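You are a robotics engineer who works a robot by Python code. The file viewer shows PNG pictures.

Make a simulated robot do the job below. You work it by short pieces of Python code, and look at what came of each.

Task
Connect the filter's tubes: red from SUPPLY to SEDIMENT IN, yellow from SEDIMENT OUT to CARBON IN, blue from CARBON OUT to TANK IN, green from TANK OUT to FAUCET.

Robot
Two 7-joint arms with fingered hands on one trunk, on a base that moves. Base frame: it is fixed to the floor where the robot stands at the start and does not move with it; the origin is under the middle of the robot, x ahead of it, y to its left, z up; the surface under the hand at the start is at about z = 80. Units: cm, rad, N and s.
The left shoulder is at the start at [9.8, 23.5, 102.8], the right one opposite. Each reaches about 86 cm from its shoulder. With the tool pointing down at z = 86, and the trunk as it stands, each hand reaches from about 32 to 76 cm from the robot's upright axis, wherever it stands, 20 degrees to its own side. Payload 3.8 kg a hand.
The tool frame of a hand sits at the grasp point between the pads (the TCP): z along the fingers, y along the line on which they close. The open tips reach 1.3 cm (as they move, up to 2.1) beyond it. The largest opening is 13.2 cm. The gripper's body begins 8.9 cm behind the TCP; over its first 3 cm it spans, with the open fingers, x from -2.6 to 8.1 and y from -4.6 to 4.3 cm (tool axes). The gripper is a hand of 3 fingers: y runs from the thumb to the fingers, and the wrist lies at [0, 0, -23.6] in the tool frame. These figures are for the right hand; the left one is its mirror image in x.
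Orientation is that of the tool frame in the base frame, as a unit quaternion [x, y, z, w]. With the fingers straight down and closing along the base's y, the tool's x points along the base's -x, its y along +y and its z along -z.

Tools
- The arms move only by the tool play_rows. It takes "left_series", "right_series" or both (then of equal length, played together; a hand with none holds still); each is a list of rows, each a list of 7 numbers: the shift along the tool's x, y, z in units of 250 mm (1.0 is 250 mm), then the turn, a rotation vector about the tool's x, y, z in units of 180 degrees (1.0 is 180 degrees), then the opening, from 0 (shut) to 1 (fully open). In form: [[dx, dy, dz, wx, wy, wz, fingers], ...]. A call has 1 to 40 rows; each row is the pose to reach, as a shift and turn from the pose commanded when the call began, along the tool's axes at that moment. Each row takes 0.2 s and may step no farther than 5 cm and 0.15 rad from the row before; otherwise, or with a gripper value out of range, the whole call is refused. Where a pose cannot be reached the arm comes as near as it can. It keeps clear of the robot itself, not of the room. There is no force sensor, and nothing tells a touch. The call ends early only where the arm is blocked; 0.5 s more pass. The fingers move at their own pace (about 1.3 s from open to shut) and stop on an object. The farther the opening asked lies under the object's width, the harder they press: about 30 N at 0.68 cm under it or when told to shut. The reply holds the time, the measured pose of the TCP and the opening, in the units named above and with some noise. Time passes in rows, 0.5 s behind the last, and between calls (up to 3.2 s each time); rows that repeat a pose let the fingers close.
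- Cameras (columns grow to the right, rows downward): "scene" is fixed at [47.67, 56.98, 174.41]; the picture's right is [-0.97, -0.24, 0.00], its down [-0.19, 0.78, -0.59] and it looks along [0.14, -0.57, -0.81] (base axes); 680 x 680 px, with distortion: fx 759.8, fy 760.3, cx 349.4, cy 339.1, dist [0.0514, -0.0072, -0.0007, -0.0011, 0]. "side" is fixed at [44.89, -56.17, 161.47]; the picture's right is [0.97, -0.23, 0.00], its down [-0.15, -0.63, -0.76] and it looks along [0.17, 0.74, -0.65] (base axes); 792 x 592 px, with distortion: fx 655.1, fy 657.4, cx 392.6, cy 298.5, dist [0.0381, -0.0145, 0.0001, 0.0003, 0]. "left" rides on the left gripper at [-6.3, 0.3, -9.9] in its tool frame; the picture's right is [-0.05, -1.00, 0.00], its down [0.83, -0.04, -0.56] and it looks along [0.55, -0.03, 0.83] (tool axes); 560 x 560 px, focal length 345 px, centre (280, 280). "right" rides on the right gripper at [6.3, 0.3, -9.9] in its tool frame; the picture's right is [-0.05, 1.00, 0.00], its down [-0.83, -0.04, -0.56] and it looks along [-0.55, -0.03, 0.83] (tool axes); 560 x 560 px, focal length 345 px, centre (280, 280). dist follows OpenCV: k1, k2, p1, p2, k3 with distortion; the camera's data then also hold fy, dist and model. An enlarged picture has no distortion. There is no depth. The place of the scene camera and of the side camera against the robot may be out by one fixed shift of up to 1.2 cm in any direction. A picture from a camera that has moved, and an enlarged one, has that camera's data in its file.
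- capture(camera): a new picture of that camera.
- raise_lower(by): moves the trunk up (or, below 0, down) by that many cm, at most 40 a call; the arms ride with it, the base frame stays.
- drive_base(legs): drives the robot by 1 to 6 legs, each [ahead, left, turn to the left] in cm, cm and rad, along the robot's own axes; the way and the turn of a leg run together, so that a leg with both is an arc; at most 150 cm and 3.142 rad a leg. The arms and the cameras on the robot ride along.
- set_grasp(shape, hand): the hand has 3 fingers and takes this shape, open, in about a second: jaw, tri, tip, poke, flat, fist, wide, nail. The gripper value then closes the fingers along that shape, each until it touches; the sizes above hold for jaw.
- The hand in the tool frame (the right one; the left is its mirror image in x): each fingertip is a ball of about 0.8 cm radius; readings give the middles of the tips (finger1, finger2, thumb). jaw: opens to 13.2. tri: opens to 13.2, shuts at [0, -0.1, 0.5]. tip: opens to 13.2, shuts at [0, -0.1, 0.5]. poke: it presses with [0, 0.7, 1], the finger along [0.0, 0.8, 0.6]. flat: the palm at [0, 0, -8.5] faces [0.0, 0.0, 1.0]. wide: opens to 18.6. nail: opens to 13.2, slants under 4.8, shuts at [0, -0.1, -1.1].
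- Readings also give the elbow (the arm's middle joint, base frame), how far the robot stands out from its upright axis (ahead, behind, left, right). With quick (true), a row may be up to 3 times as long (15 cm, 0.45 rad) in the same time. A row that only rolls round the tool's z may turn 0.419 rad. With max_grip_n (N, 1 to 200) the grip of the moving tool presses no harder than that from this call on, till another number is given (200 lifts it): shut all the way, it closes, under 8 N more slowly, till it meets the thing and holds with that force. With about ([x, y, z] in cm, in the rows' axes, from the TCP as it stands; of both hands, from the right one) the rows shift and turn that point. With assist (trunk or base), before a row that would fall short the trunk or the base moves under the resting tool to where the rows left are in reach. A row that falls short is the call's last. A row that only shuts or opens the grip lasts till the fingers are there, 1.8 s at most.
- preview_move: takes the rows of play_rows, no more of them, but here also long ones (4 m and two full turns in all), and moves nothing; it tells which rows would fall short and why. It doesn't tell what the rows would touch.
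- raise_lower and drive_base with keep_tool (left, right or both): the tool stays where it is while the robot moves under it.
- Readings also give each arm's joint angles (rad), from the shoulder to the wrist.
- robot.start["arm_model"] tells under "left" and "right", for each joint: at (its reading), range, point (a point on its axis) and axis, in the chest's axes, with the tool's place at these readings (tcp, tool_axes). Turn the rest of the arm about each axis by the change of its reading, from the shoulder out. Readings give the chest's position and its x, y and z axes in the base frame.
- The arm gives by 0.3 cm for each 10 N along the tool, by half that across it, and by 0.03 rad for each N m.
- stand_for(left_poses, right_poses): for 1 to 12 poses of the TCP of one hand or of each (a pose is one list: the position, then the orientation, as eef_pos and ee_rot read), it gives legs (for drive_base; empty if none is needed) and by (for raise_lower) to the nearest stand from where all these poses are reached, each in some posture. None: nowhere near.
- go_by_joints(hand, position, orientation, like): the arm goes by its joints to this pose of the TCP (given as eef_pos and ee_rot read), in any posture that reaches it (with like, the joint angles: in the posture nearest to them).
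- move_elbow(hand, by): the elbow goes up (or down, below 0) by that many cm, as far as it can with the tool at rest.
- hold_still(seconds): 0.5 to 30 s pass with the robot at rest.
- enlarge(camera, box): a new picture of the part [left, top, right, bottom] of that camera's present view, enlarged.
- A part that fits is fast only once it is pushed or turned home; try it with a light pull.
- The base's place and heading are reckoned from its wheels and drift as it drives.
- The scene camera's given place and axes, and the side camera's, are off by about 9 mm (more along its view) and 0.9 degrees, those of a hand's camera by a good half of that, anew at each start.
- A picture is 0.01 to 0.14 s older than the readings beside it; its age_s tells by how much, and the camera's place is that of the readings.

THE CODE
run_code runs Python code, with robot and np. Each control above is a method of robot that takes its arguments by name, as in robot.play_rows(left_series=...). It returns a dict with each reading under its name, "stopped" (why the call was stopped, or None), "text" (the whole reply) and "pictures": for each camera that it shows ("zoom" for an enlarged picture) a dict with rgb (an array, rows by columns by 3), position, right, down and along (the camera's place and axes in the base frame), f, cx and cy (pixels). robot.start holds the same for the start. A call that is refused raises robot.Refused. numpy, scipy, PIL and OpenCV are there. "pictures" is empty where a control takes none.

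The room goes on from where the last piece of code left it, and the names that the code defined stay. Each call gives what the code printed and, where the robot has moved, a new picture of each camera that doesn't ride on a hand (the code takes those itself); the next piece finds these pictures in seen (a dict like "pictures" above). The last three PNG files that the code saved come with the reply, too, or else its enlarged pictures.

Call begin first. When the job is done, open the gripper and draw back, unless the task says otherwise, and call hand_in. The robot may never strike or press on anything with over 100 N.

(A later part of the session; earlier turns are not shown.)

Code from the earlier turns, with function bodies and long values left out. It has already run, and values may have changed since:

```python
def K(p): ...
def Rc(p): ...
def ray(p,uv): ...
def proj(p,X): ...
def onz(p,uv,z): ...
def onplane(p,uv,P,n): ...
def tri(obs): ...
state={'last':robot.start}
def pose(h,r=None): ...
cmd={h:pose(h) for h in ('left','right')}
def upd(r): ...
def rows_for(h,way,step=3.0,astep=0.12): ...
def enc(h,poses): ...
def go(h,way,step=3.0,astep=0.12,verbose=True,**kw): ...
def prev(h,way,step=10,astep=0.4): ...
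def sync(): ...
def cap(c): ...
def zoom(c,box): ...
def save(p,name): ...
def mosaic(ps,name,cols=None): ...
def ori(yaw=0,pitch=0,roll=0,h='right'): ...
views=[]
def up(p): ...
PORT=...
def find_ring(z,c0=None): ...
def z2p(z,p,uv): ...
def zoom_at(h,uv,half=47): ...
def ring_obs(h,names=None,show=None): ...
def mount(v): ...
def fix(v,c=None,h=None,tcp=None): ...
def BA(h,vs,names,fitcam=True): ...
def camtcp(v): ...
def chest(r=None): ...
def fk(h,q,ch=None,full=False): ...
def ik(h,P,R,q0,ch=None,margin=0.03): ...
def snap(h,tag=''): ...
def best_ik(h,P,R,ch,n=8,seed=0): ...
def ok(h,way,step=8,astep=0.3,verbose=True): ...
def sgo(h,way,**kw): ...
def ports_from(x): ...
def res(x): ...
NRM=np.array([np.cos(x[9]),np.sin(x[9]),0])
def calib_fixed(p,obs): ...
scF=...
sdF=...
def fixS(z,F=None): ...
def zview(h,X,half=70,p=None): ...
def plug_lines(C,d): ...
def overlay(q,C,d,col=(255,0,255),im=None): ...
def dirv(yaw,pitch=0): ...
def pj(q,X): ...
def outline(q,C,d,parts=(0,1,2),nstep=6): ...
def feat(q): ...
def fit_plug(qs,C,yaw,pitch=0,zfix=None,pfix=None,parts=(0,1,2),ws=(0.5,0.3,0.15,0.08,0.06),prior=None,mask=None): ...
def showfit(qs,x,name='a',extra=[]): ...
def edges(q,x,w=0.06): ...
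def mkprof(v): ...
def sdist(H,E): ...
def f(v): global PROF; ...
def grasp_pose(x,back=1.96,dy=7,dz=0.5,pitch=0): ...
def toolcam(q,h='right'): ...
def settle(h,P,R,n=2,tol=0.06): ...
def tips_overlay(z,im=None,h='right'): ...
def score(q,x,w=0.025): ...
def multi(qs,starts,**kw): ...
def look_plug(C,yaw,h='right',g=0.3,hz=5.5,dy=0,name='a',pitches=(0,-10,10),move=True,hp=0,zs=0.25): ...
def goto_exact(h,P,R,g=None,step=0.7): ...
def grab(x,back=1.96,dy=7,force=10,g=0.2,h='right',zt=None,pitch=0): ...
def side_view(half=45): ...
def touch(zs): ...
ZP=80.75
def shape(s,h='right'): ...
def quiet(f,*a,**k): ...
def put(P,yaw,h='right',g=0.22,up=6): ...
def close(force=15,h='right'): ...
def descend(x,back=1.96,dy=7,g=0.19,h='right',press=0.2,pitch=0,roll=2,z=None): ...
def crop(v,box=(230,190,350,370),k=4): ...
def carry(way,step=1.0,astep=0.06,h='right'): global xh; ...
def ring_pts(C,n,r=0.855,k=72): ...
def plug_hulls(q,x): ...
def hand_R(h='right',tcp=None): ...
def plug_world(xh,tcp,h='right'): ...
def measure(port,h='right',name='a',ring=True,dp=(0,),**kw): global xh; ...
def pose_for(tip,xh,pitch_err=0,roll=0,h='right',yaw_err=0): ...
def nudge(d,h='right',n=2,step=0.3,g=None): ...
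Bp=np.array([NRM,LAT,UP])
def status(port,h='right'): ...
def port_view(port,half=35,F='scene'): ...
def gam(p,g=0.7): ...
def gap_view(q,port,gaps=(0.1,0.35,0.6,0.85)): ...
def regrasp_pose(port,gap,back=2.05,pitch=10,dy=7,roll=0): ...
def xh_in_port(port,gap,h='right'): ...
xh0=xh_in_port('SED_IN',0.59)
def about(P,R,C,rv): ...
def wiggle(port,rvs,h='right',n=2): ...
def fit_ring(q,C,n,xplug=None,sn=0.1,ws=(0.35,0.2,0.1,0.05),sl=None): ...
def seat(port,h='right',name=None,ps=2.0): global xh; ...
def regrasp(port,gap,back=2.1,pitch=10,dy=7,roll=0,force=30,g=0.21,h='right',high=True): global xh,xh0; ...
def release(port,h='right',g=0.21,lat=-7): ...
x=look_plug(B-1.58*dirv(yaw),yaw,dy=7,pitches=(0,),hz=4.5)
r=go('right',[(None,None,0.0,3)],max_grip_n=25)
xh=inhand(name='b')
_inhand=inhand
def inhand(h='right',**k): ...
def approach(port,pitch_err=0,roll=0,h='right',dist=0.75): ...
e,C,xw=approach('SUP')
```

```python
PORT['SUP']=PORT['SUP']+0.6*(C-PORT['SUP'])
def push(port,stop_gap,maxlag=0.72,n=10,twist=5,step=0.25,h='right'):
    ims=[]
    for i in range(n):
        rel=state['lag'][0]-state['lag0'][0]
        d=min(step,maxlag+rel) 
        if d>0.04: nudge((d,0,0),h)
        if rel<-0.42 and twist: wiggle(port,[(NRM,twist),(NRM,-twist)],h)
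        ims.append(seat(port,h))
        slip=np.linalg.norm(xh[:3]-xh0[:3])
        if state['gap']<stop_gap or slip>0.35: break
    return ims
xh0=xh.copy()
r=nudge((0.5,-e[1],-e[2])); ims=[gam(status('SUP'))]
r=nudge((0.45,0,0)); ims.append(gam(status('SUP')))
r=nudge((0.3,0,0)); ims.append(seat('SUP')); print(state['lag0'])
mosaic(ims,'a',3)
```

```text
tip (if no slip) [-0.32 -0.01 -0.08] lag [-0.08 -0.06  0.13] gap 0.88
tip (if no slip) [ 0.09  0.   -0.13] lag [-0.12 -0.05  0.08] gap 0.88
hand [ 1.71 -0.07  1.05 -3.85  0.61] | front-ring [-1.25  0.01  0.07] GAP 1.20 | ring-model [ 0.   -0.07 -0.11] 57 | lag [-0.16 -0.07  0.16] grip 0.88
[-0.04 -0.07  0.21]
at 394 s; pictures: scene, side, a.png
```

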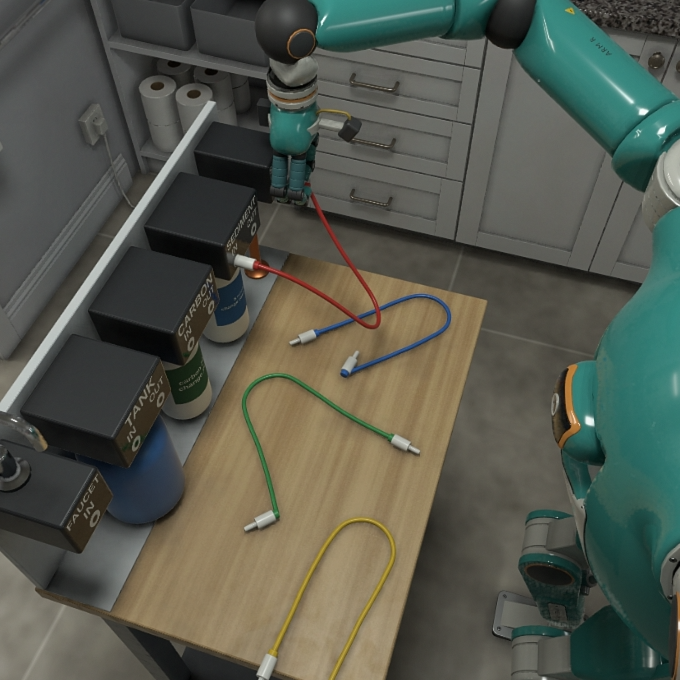

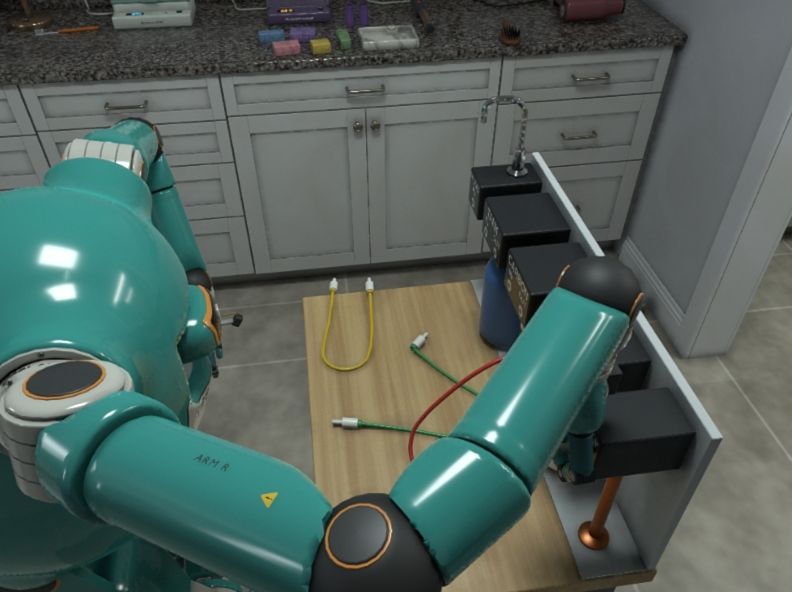

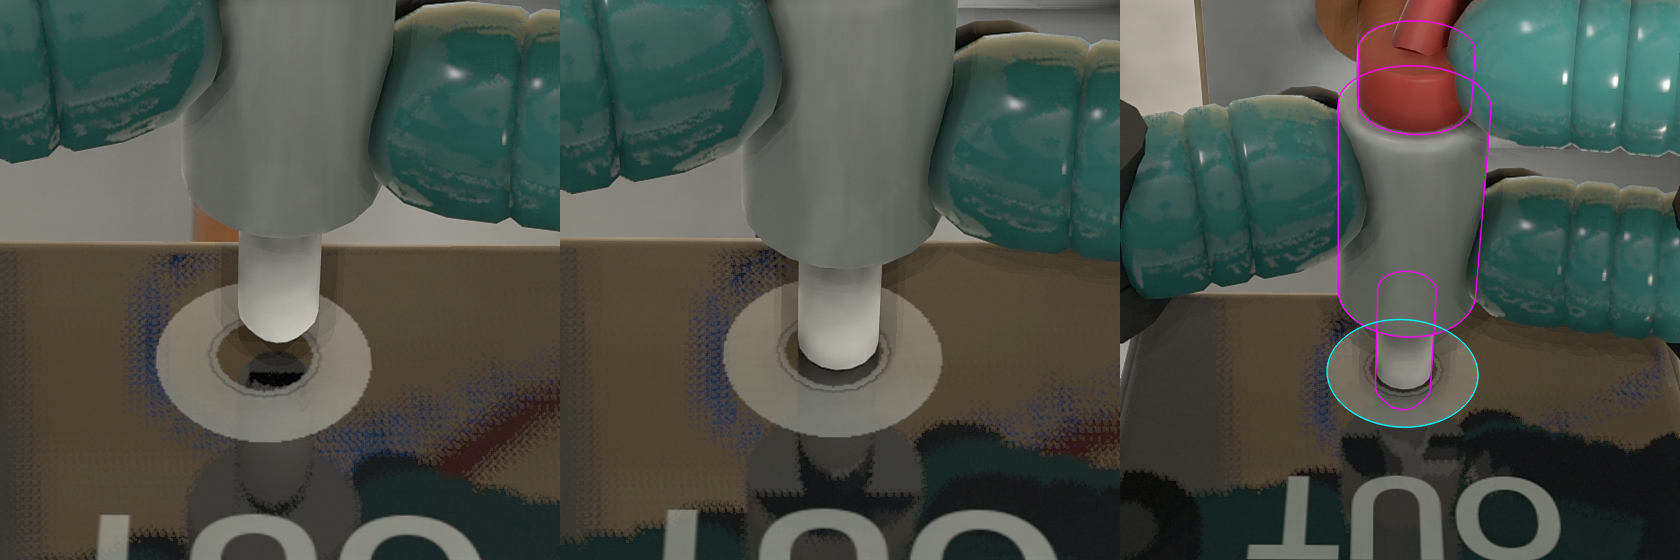

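```python
r=nudge((0,0,0.03))
ims=push('SUP',0.55)
mosaic(ims[-4:],'a',2)
```

```text
hand [ 1.71 -0.05  1.03 -3.37  0.31] | front-ring [-1.07  0.   -0.01] GAP 1.07 | ring-model [ 0.03 -0.04 -0.02] 54 | lag [-0.19 -0.07  0.16] grip 0.91
hand [ 1.7  -0.07  1.04 -3.88  0.24] | front-ring [-0.71  0.02 -0.05] GAP 0.75 | ring-model [0.03 0.08 0.04] 40 | lag [-0.08  0.1   0.17] grip 0.91
hand [ 1.7  -0.06  1.04 -3.67  0.18] | front-ring [-0.61  0.01 -0.02] GAP 0.63 | ring-model [ 0.02 -0.04 -0.11] 38 | lag [-0.24 -0.04  0.05] grip 0.91
hand [ 1.68 -0.07  1.04 -3.82  0.15] | front-ring [-0.53  0.02 -0.02] GAP 0.55 | ring-model [ 0.02 -0.02  0.04] 37 | lag [-0.39 -0.01  0.21] grip 0.91
at 398 s; pictures: scene, side, a.png
```

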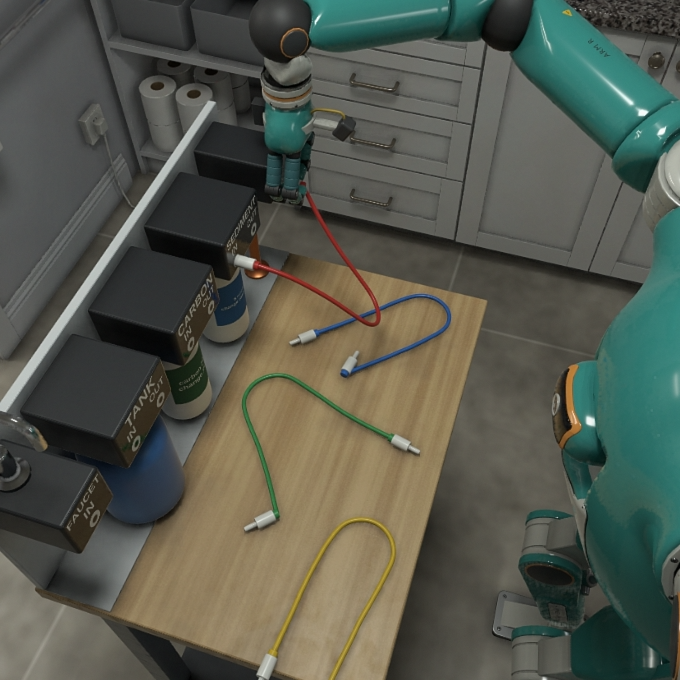

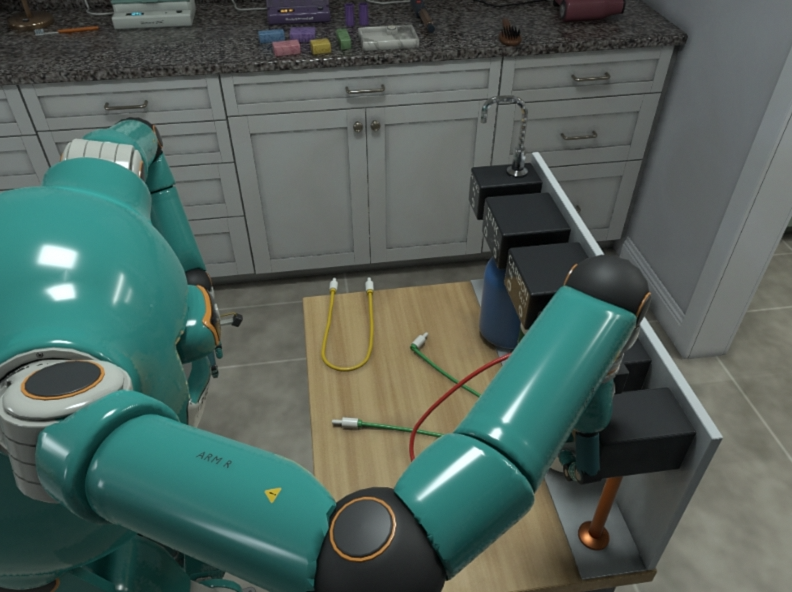

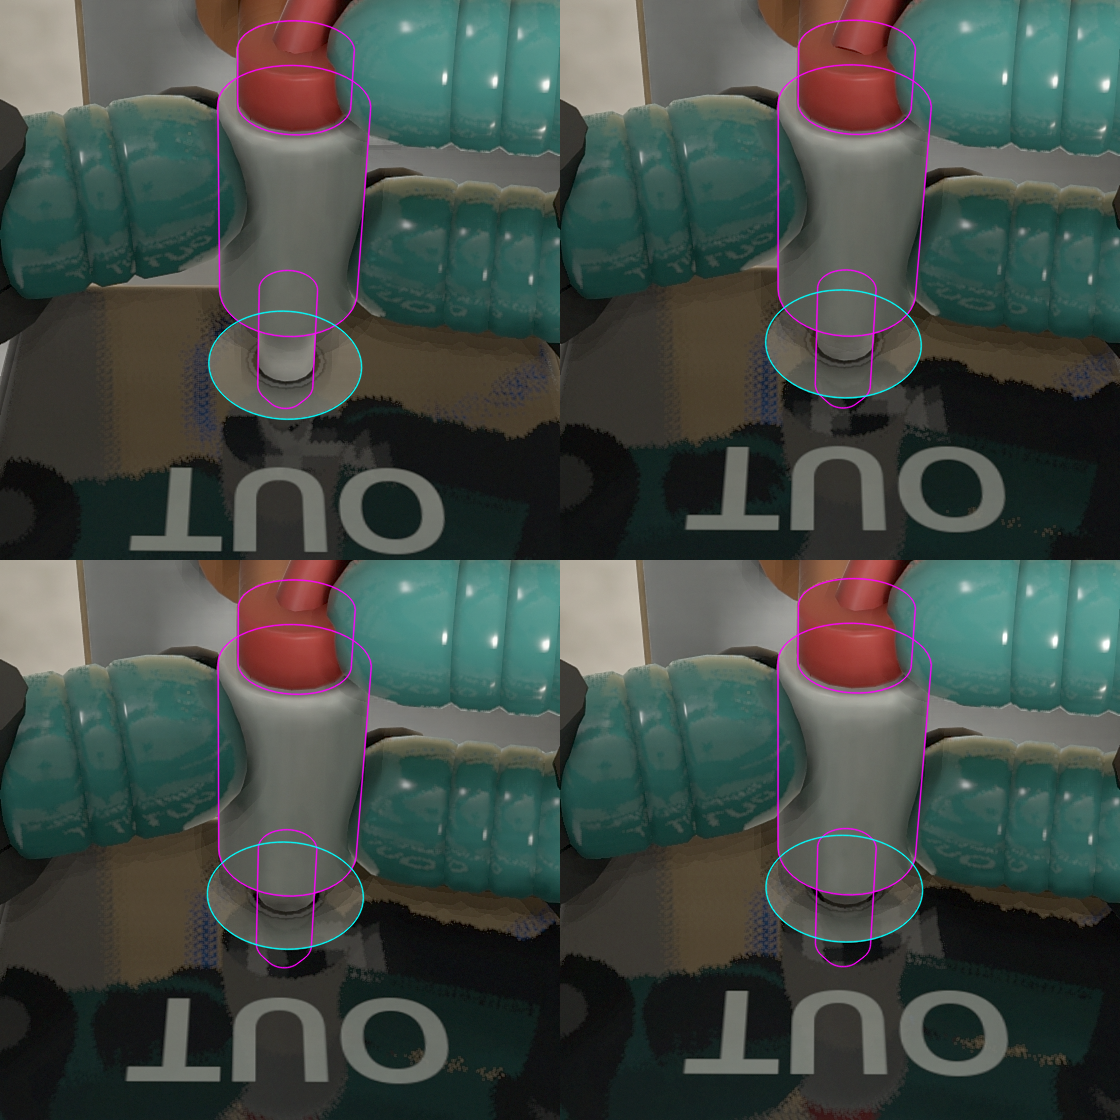

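```python
def unload(h='right'):
    lag=Bp@(snap(h)['tcp'][0]-cmd[h][0]); d=lag-state['lag0']; nudge((d[0],0,0),h)
def shift_grip(port,g=0.19,**k):
    unload(); go('right',[(None,None,g,3)],verbose=False)
    regrasp(port,state['gap'],g=g,high=False,**k)
    state['lag0']=np.array([-0.06,-0.07,0.13]); return [seat(port)]
ims=shift_grip('SUP',back=2.08,pitch=7)
ims+=push('SUP',0.03,n=8)
mosaic(ims[:1]+ims[-3:],'a',2)
```

```text
SUP gap 0.53 yaw -0.1 pitch -1.1 ring-model [ 0.   -0.08 -0.03] 37
correct [ 0.07 -0.03 -0.24]
right at [ 72.16 -18.12  99.15] err [-0.21  0.03  0.01] 0.007 gap 0.71 t 404.4
[[1.19, 0.94, -1.12], [-1.18, 1.13, -1.12], [-0.03, -1.2, -1.32]]
xh0 [ 2.25 -0.22  1.13 -6.96 -6.67]
hand [ 2.11 -0.27  1.12 -6.6  -7.55] | front-ring [-0.64  0.    0.17] GAP 0.44 | ring-model [-0.02 -0.07 -0.19] 35 | lag [-0.22 -0.03 -0.01] grip 0.71
hand [ 2.06 -0.27  1.13 -7.02 -7.51] | front-ring [-0.66  0.    0.17] GAP 0.46 | ring-model [-0.01 -0.06 -0.03] 35 | lag [-0.43 -0.01  0.15] grip 0.69
hand [ 2.06 -0.26  1.12 -6.93 -7.59] | front-ring [-0.49  0.01  0.08] GAP 0.40 | ring-model [ 0.01 -0.02  0.03] 35 | lag [-0.49  0.02  0.12] grip 0.69
hand [ 2.1  -0.23  1.15 -6.88 -6.69] | front-ring [-0.12  0.04  0.13] GAP -0.03 | ring-model [-0.01 -0.05  0.04] 31 | lag [-0.42 -0.01  0.15] grip 0.68
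at 408 s; pictures: scene, side, a.png
```

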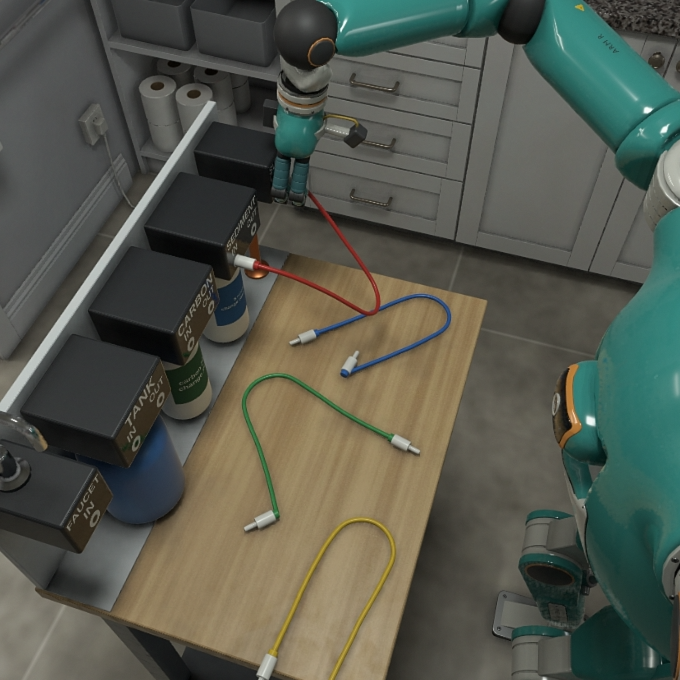

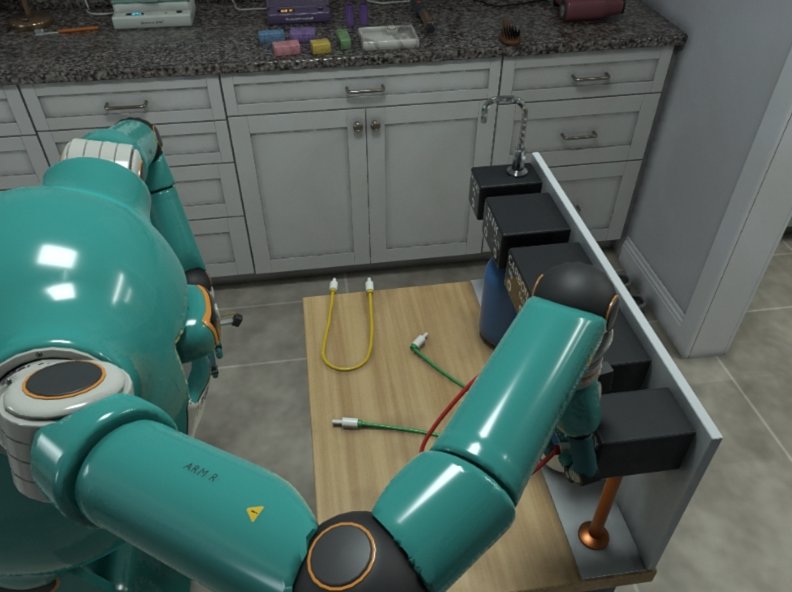

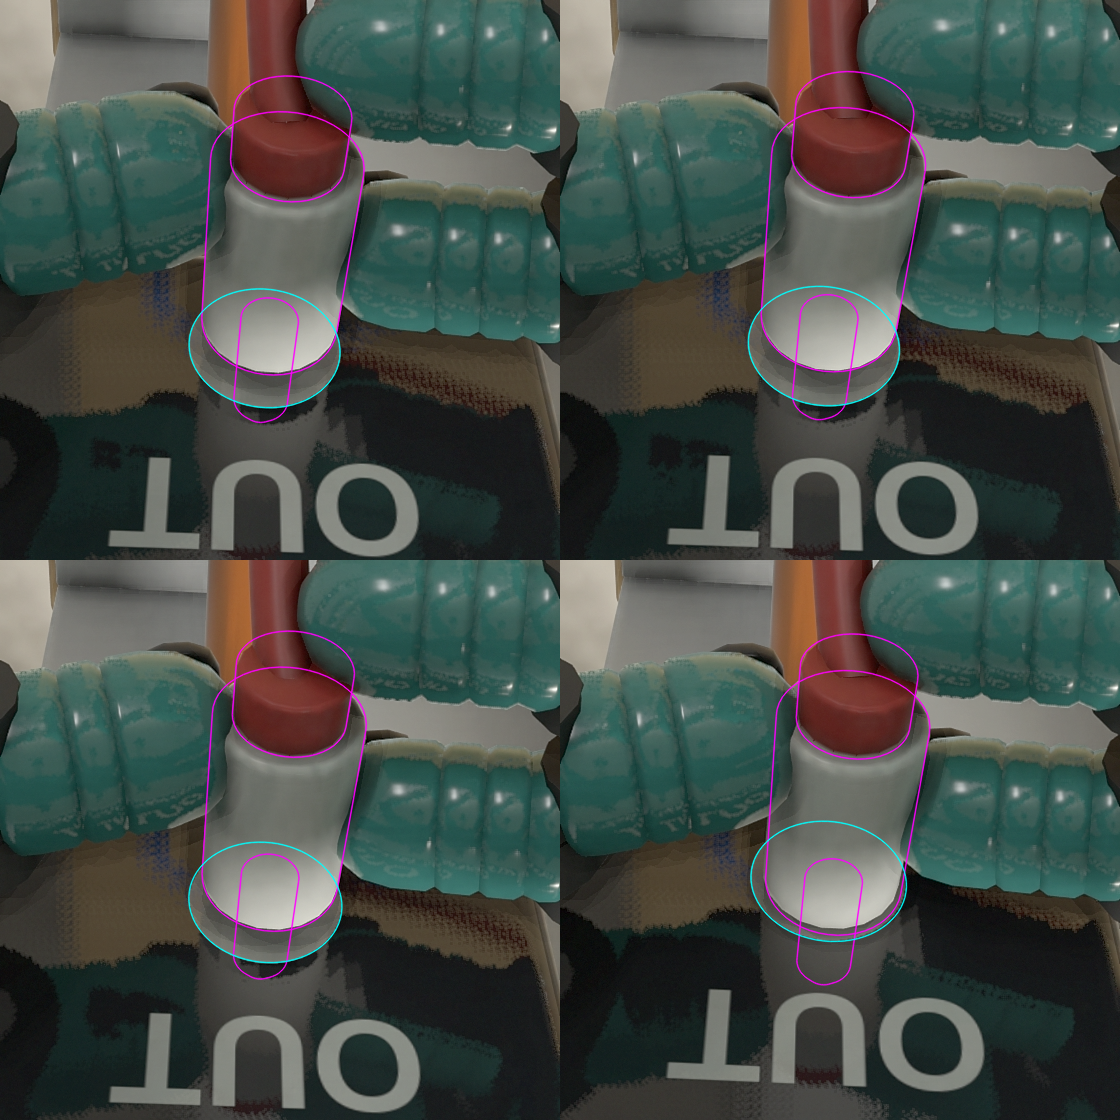

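```python
def finish(port,lat=-7,maxlag=0.7,F='scene'):
    ims=[]
    for i in range(3):
        rel=state['lag'][0]-state['lag0'][0]; d=min(0.22,maxlag+rel)
        if d<0.05: break
        nudge((d,0,0)); ims.append(seat(port))
    unload(); nudge((-0.17,0,0)); print('pull:'); ims.append(seat(port)); nudge((0.17,0,0))
    release(port,lat=lat,g=0.2)
    z=port_view(port,F=F); g,x,im=gap_view(z,port,gaps=(0.02,0.15,0.3)); mosaic([im,gam(port_view(port,20,F))],'a'); mosaic(ims,'b',2)
finish('SUP')
```

```text
hand [ 2.1  -0.25  1.14 -7.61 -6.9 ] | front-ring [-0.11  0.02  0.12] GAP -0.03 | ring-model [ 0.   -0.07  0.01] 35 | lag [-0.62 -0.02  0.12] grip 0.69
hand [ 2.08 -0.26  1.15 -7.82 -6.65] | front-ring [-0.03  0.02  0.13] GAP -0.12 | ring-model [-0.   -0.02 -0.04] 27 | lag [-0.67  0.03  0.08] grip 0.69
hand [ 2.02 -0.24  1.14 -7.8  -7.1 ] | front-ring [-0.08  0.02  0.11] GAP -0.04 | ring-model [-0.   -0.02 -0.05] 34 | lag [-0.75  0.02  0.06] grip 0.69
pull:
hand [ 2.15 -0.26  1.14 -7.34 -6.69] | front-ring [-0.1   0.01  0.19] GAP -0.13 | ring-model [-0.01 -0.05 -0.05] 25 | lag [-0.05 -0.01  0.12] grip 0.61
right at [ 66.14 -24.68 108.69] err [-0.05 -0.06  0.18] 0.003 gap 2.73 t 417.9
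SUP gap 0.06 yaw -1.0 pitch -2.0 ring-model [-0.   -0.26 -0.22] 35
at 418 s; pictures: scene, side, a.png, b.png
```

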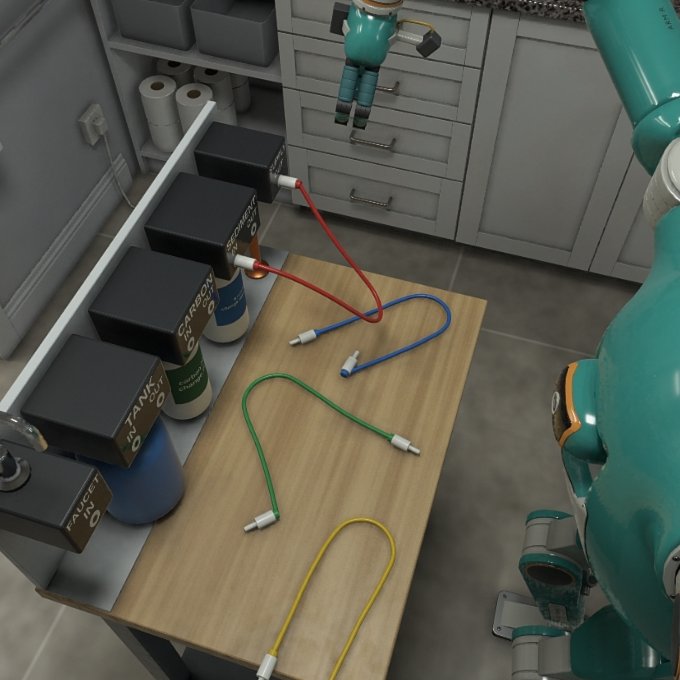

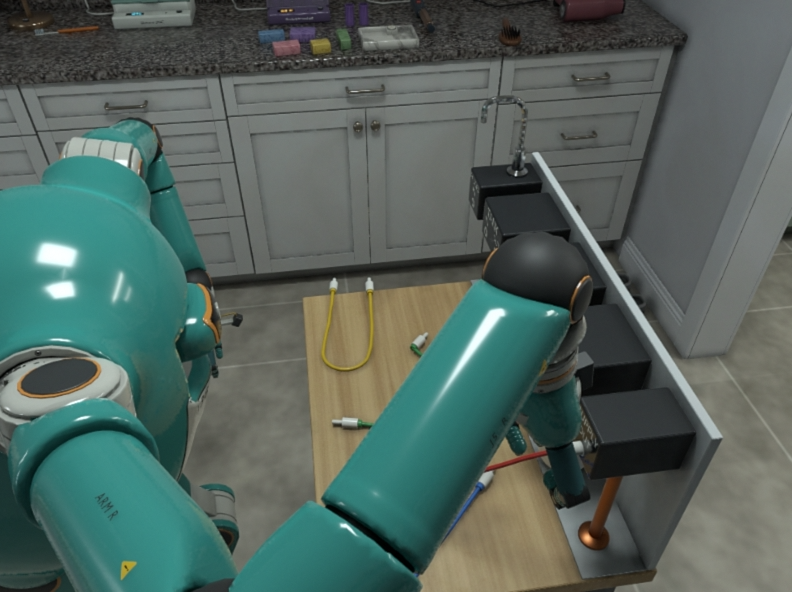

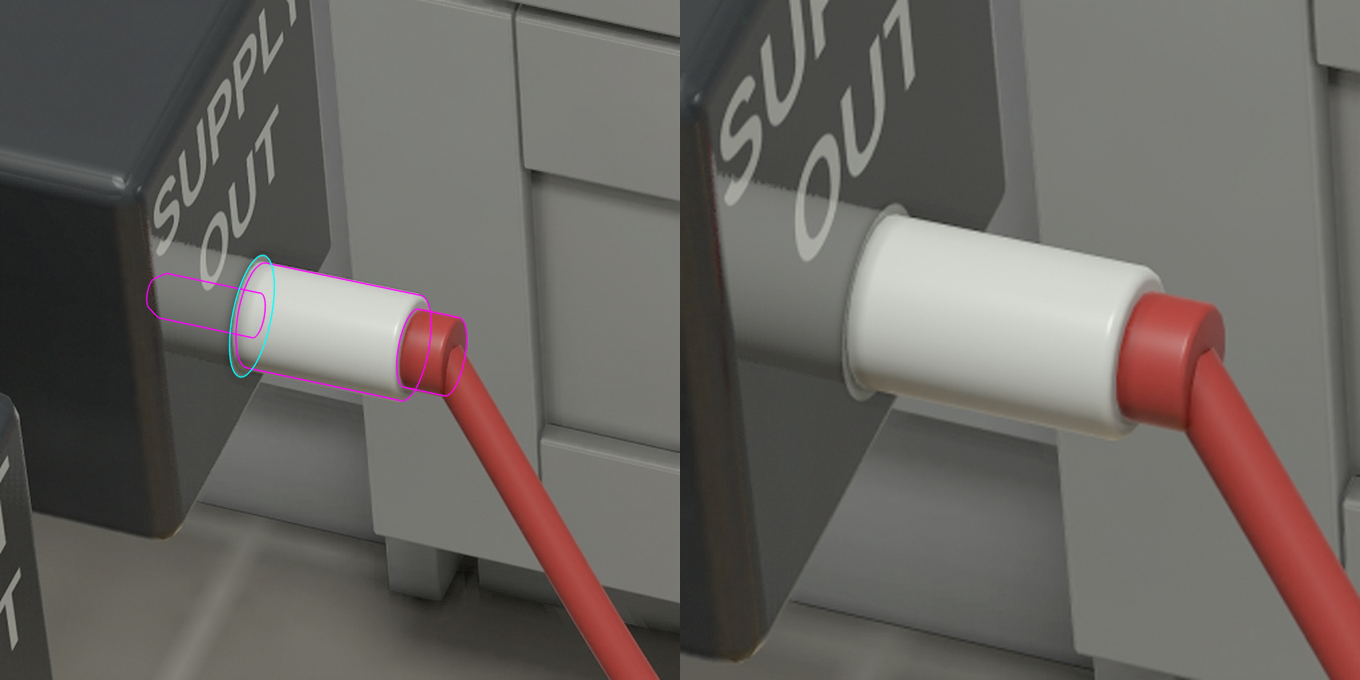

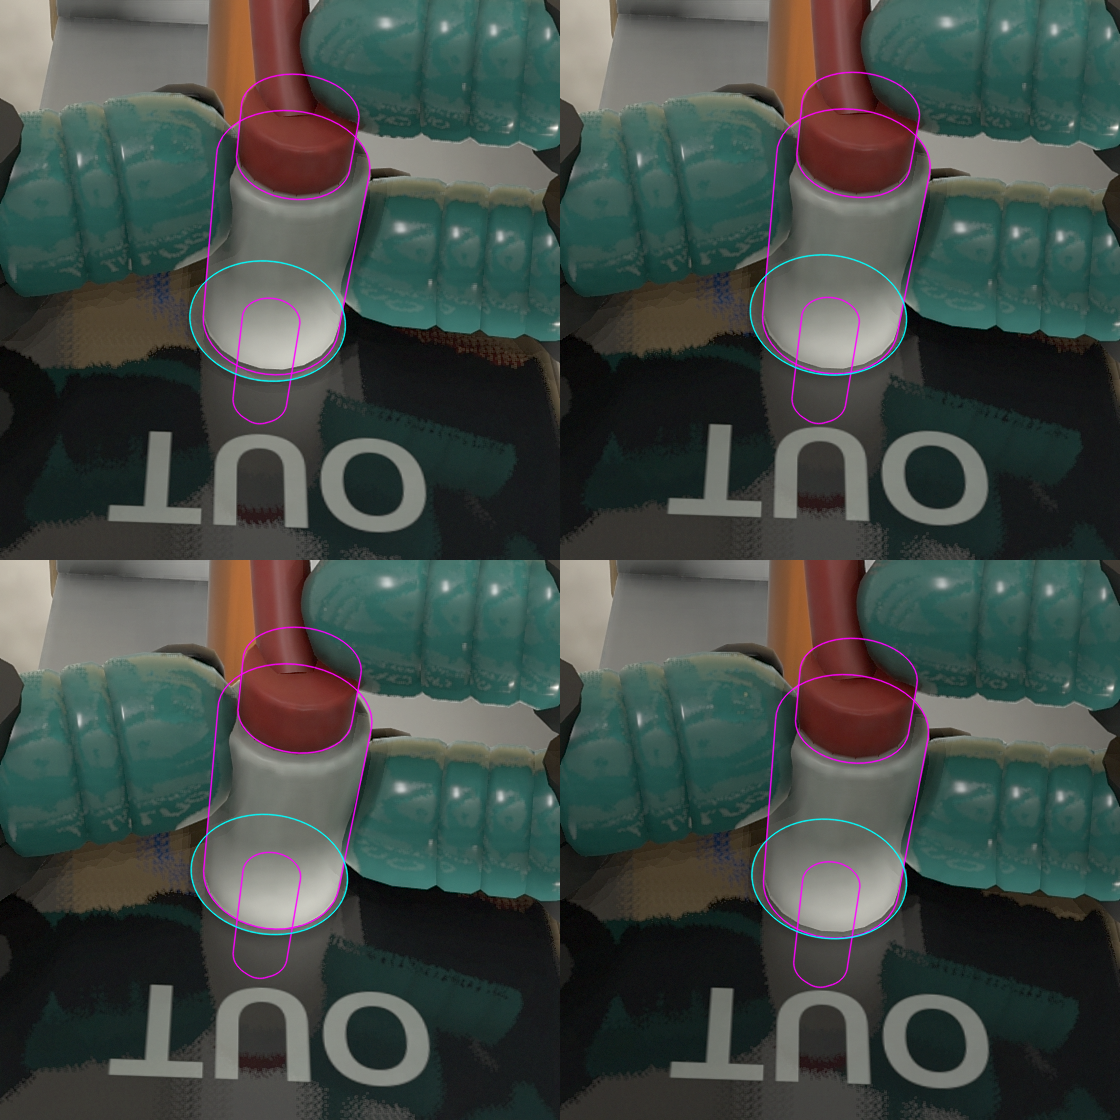

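```python
A,B=onz(scF,(346,370),ZP),onz(scF,(357,351),ZP); yaw=np.degrees(np.arctan2(*(B-A)[1::-1])); print(A,B,yaw)
T=onz(scF,(400,351),80.3)-onz(scF,(350,372),80.5); print('tube heading',np.degrees(np.arctan2(T[1],T[0])))
r=sgo('right',[((58,-12,108),ori(-10,5),0.3),((56,6,105),ori(-70),0.3),((58,8,96),ori(-100),0.3)],verbose=False)
p=snap('right'); save(p,'a'); pv=p
```

```text
[62.03 -3.   80.75] [61.21 -6.59 80.75] -102.79900303410498
tube heading -139.75433880171425
at 422 s; pictures: scene, side, a.png
```

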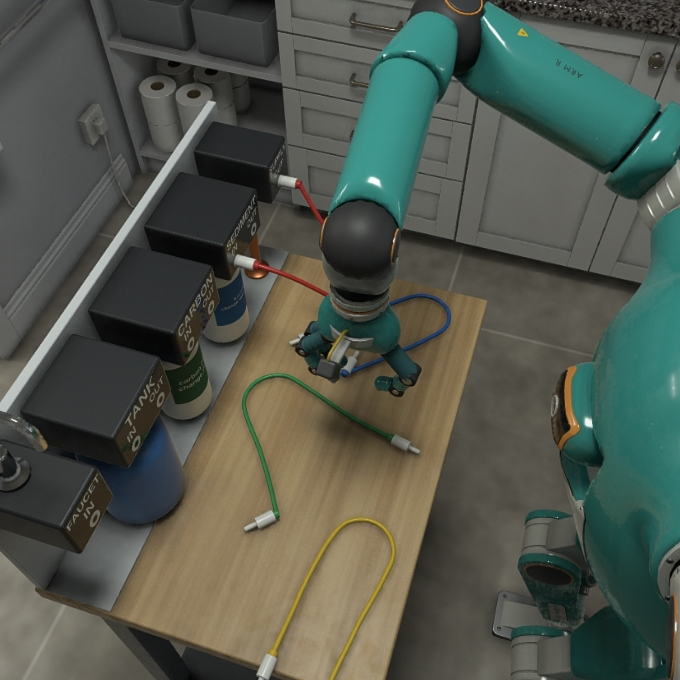

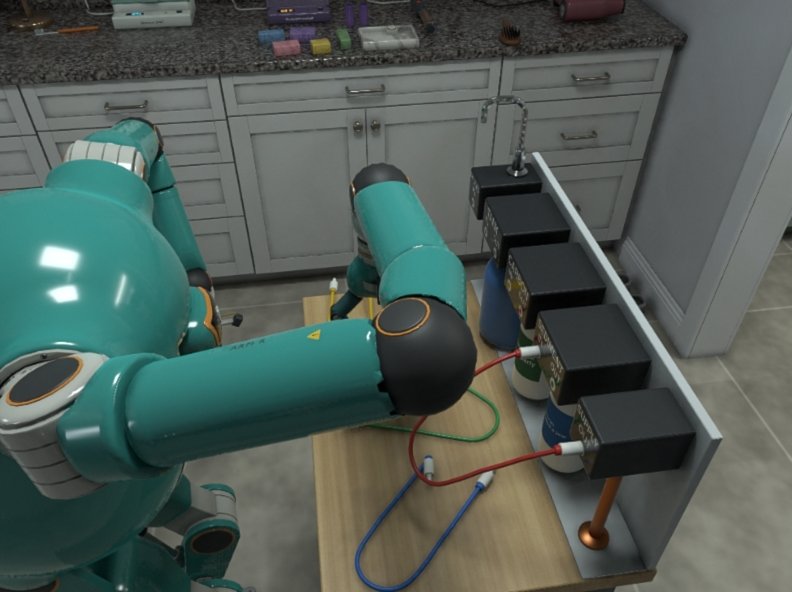

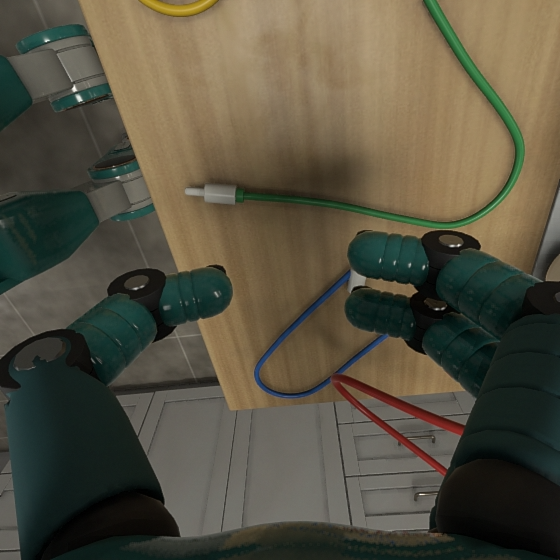

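```python
print('red bight',*tri([(scF,(381,315)),(sdF,(413,462)),(fix(pv),(333,378))]))
shape('jaw'); r=go('right',[(None,None,0.35)],verbose=False)
x=look_plug(B-1.58*dirv(yaw),yaw,dy=0,pitches=(0,),hz=4.5,hp=22,g=0.35)
v=views[-1]; q=fix(v)
```

```text
red bight [58.3  -7.81 88.57] [0.19 0.12 0.12]
0.499 [  61.55   -5.27   80.81 -103.78    0.13]
0.499 [  61.55   -5.27   80.81 -103.78    0.13]
0.499 [  61.55   -5.27   80.81 -103.78    0.13]
at 427 s; pictures: scene, side, a.png
```

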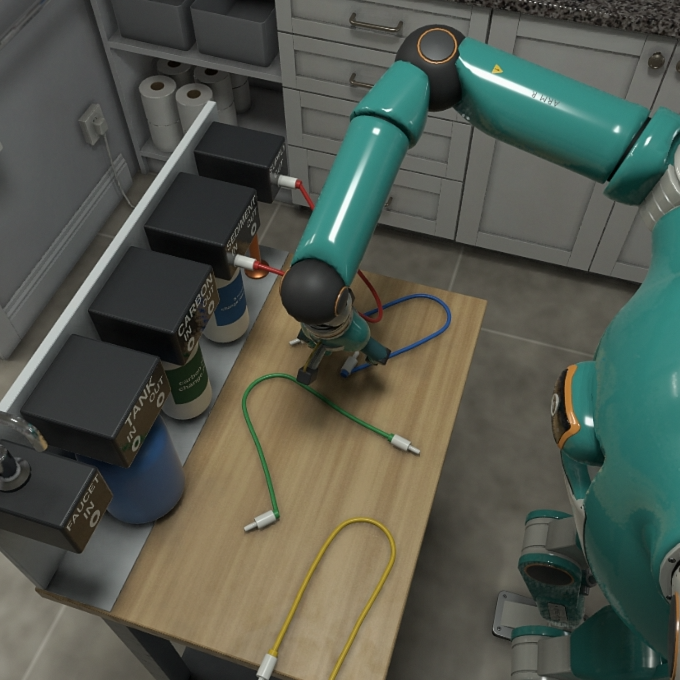

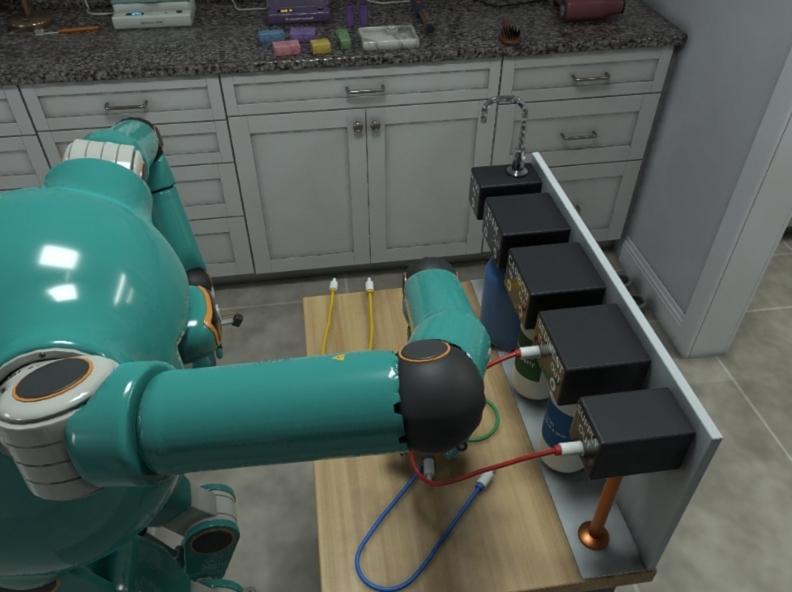

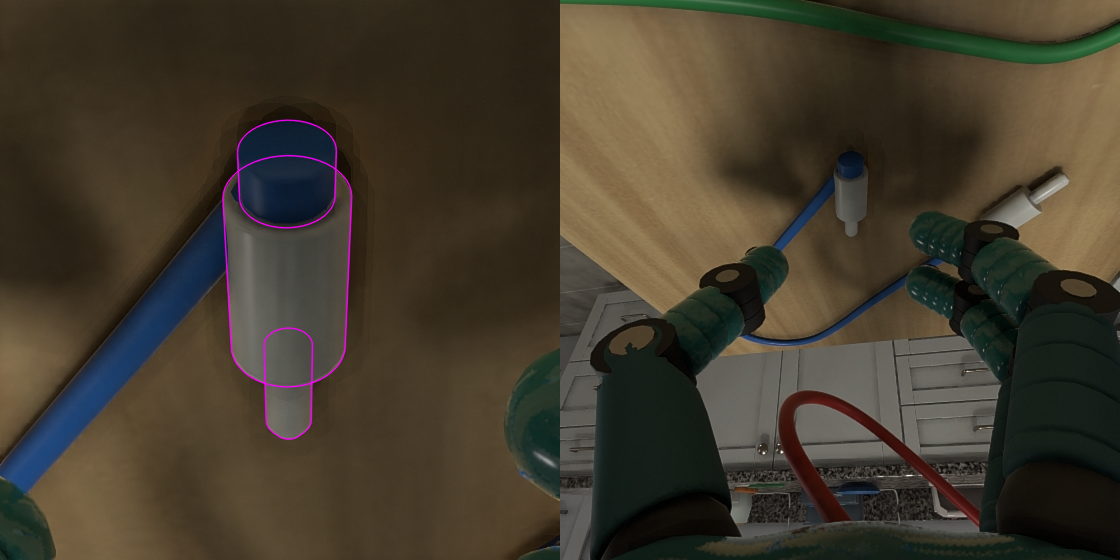

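```python
J=x[:3]-2.95*dirv(x[3]); y0=x[3]
r=go('right',[(None,None,0.2)],verbose=False); th=np.array(r['right_fingertips'][2]); print(th)
def thumb_pose(yaw,rad,z,side=1.22,hy=None):
    R=ori(yaw if hy is None else hy,22,13); T=J+rad*dirv(yaw)-side*dirv(yaw+90); T[2]=z; return T-R.apply(th),R,0.2
r=sgo('right',[thumb_pose(y0,4.4,84.0),(*thumb_pose(y0,4.4,82.2),2)],step=1.0)
off=cmd['right'][0]-snap('right')['tcp'][0]
def tp(*a,**k): P,R,g=thumb_pose(*a,**k); return P+off,R,g
r=sgo('right',[(*tp(y0,4.4,81.1),2)],step=0.5); p1=snap('right')
r=sgo('right',[tp(y0+10,4.0,81.1),tp(y0+25,3.7,81.1),tp(y0+40,3.7,81.1),tp(y0+55,3.7,81.1)],step=0.5,astep=0.08); p2=snap('right')
r=sgo('right',[tp(y0+50,3.7,81.2),tp(y0+50,2.0,85.5)],step=1.0); p3=snap('right')
mosaic([p1,p2,p3],'a')
```

```text
[ 0.08 -2.02  0.43]
right at [61.8  -6.71 83.28] err [-0.06  0.04  0.21] 0.005 gap 2.49 t 430.1
right at [61.85 -6.65 81.99] err [-0.09  0.06  0.17] 0.007 gap 2.53 t 431.0
right at [65.13 -4.69 82.1 ] err [-0.07 -0.04  0.28] 0.004 gap 2.48 t 434.2
right at [63.93 -3.64 86.38] err [-0.06 -0.12  0.16] 0.003 gap 2.48 t 436.0
at 436 s; pictures: scene, side, a.png
```

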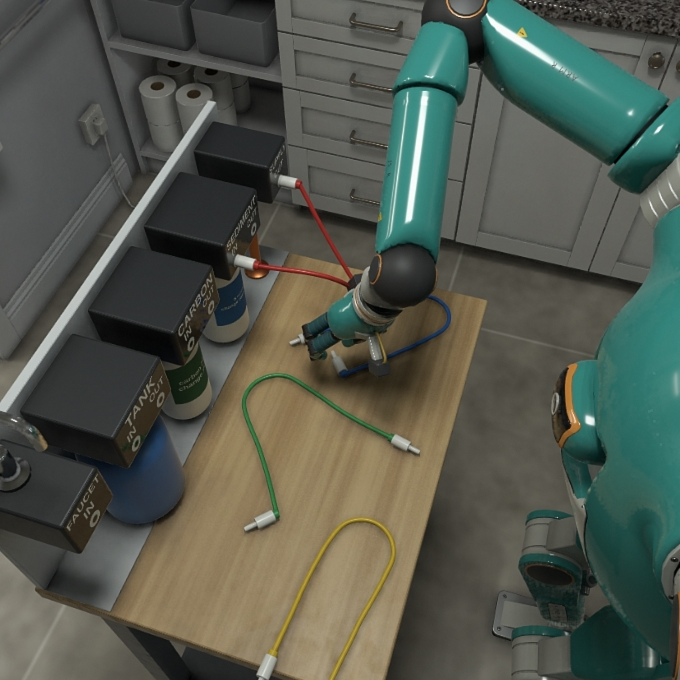

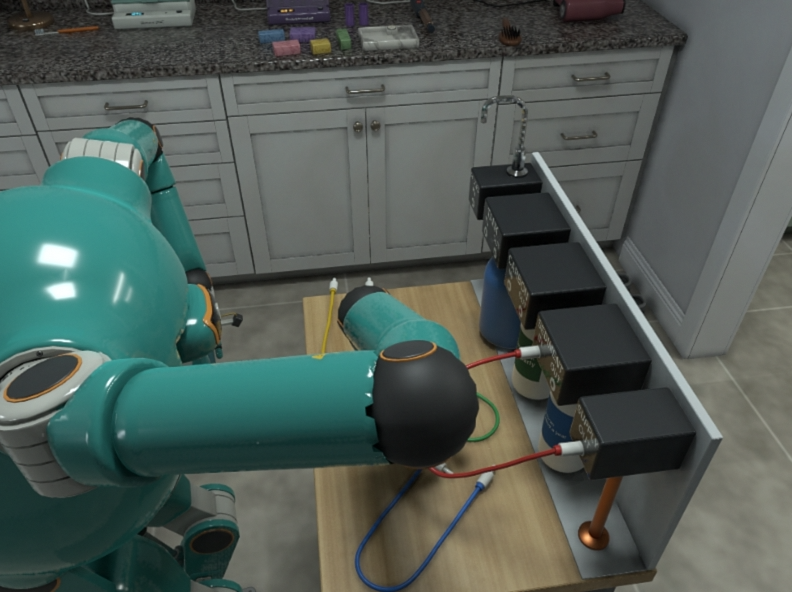

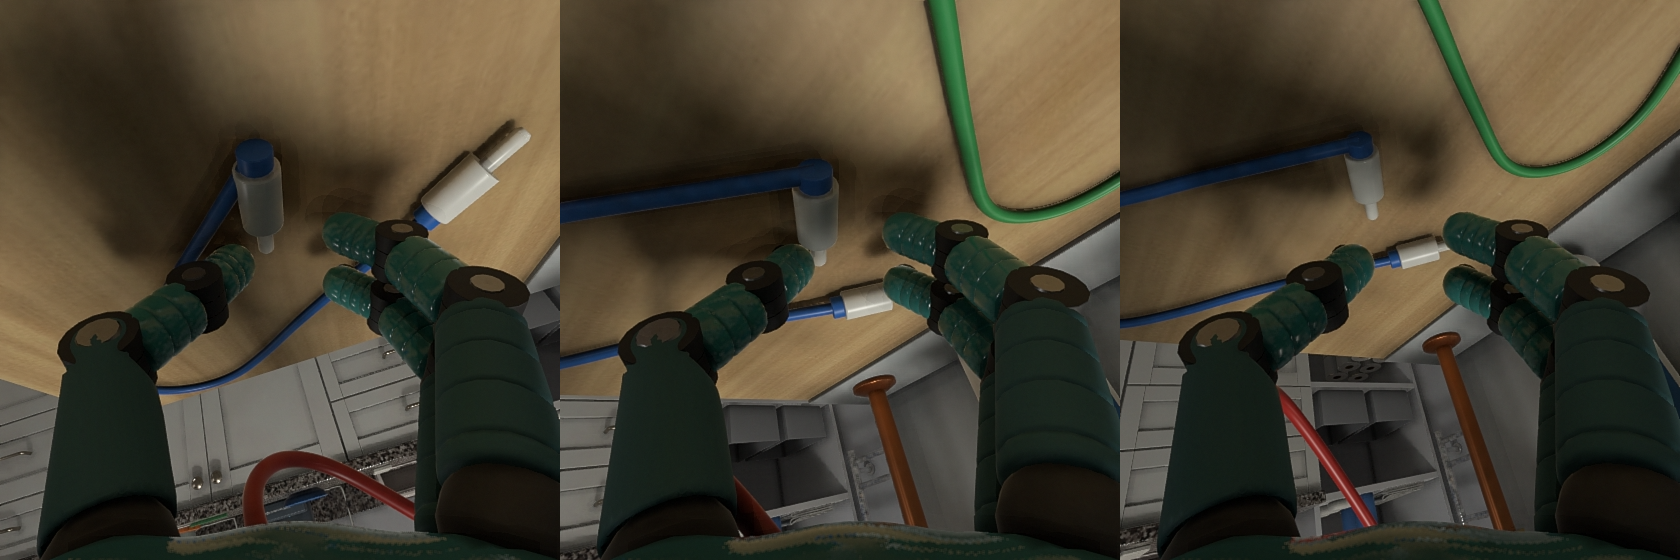

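```python
q=fix(p3); Cg=onz(q,(247,197),ZP); Tg=onz(q,(252,217),ZP); yaw=np.degrees(np.arctan2(*(Tg-J)[1::-1])); print(Cg,Tg,yaw)
x=look_plug(Tg-1.58*dirv(yaw),yaw,dy=7,pitches=(0,),hz=4.5,hp=5,g=0.25,name='b')
```

```text
[64.13 -5.04 80.75] [65.03 -6.12 80.75] -53.235039190434776
0.482 [ 64.02  -4.72  80.88 -53.04  -0.45]
0.482 [ 64.02  -4.72  80.88 -53.04  -0.44]
0.482 [ 64.02  -4.73  80.88 -53.04  -0.42]
at 437 s; pictures: scene, side, b.png
```

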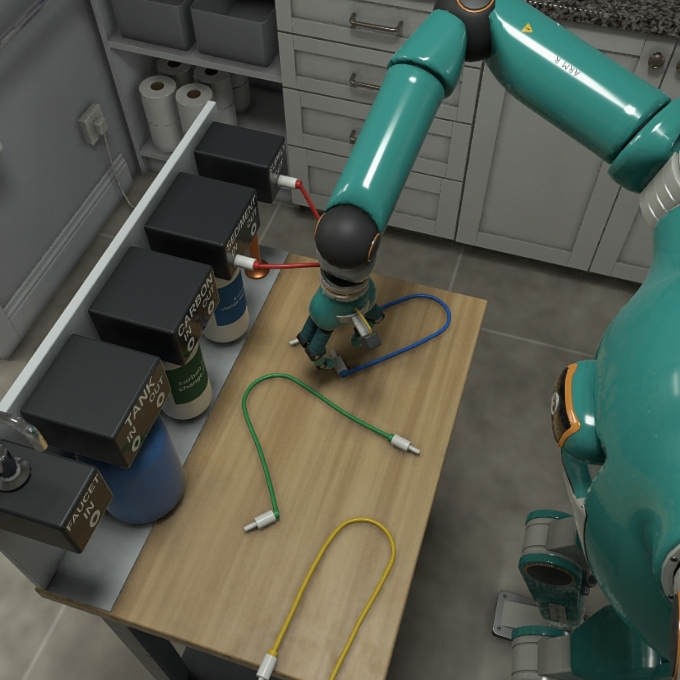

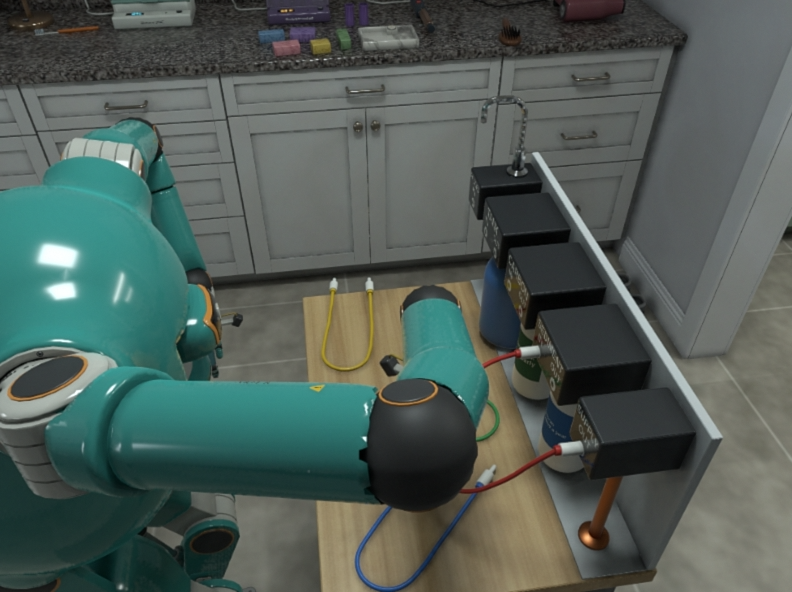

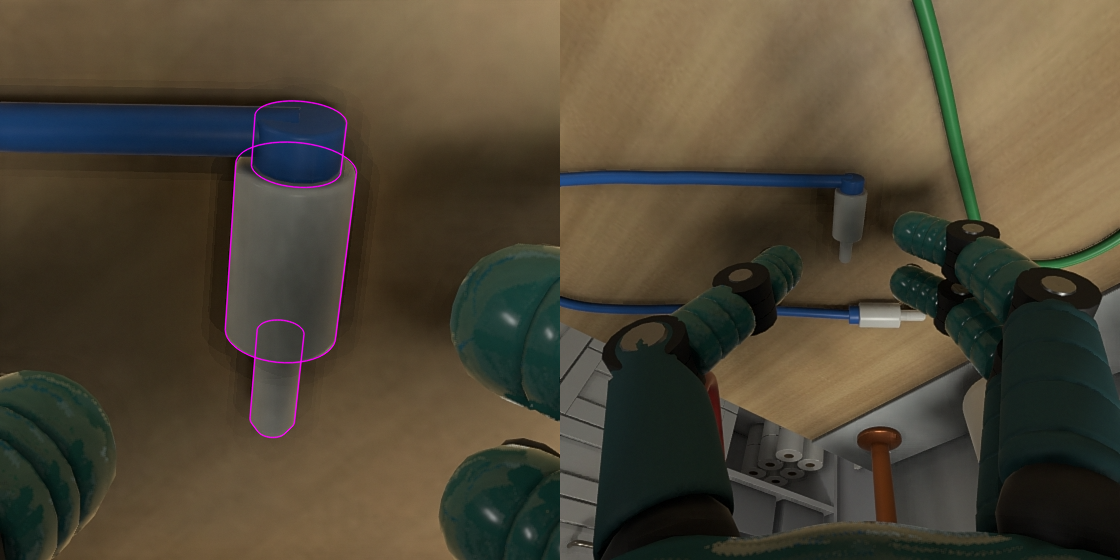

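```python
r=descend(x,back=1.8,dy=4,g=0.18,press=0.2,roll=2)
r=close(15)
r=go('right',[(cmd['right'][0]+[0,0,2.0],None,0.0)],step=0.6)
xh=inhand(x0=(1.8,-0.1,-0.62,-4,0),dp=(0,),name='b')
carry([((58,0,83.5),ori(10)),((53,1.5,83.5),ori(80))],step=1.0,astep=0.1)
```

```text
right at [62.95 -3.45 81.41] err [-0.09 -0.18  0.29] 0.004 gap 2.34 t 440.4
aim [62.92 -3.3  81.4 ]
right at [62.91 -3.31 81.36] err [-0.13 -0.04  0.24] 0.002 gap 0.82 t 442.6
[[1.15, 1.21, 0.58], [-1.12, 1.2, 0.48], [-0.02, -1.23, 0.38]]
right at [62.88 -3.34 83.38] err [-0.16 -0.07  0.26] 0.005 gap 0.77 t 443.8
0.379 [ 1.65 -0.02 -0.71 -2.21 -0.06]
[58.   0.  83.5] plug [ 1.65 -0.02 -0.72 -2.22  0.19] gap 0.77 [ 1.21  0.58  1.31  0.64 -1.23  0.38]
[53.   1.5 83.5] plug [ 1.67 -0.01 -0.72 -2.15  0.38] gap 0.77 [ 1.21  0.58  1.31  0.64 -1.23  0.38]
at 450 s; pictures: scene, side, b.png, a.png
```

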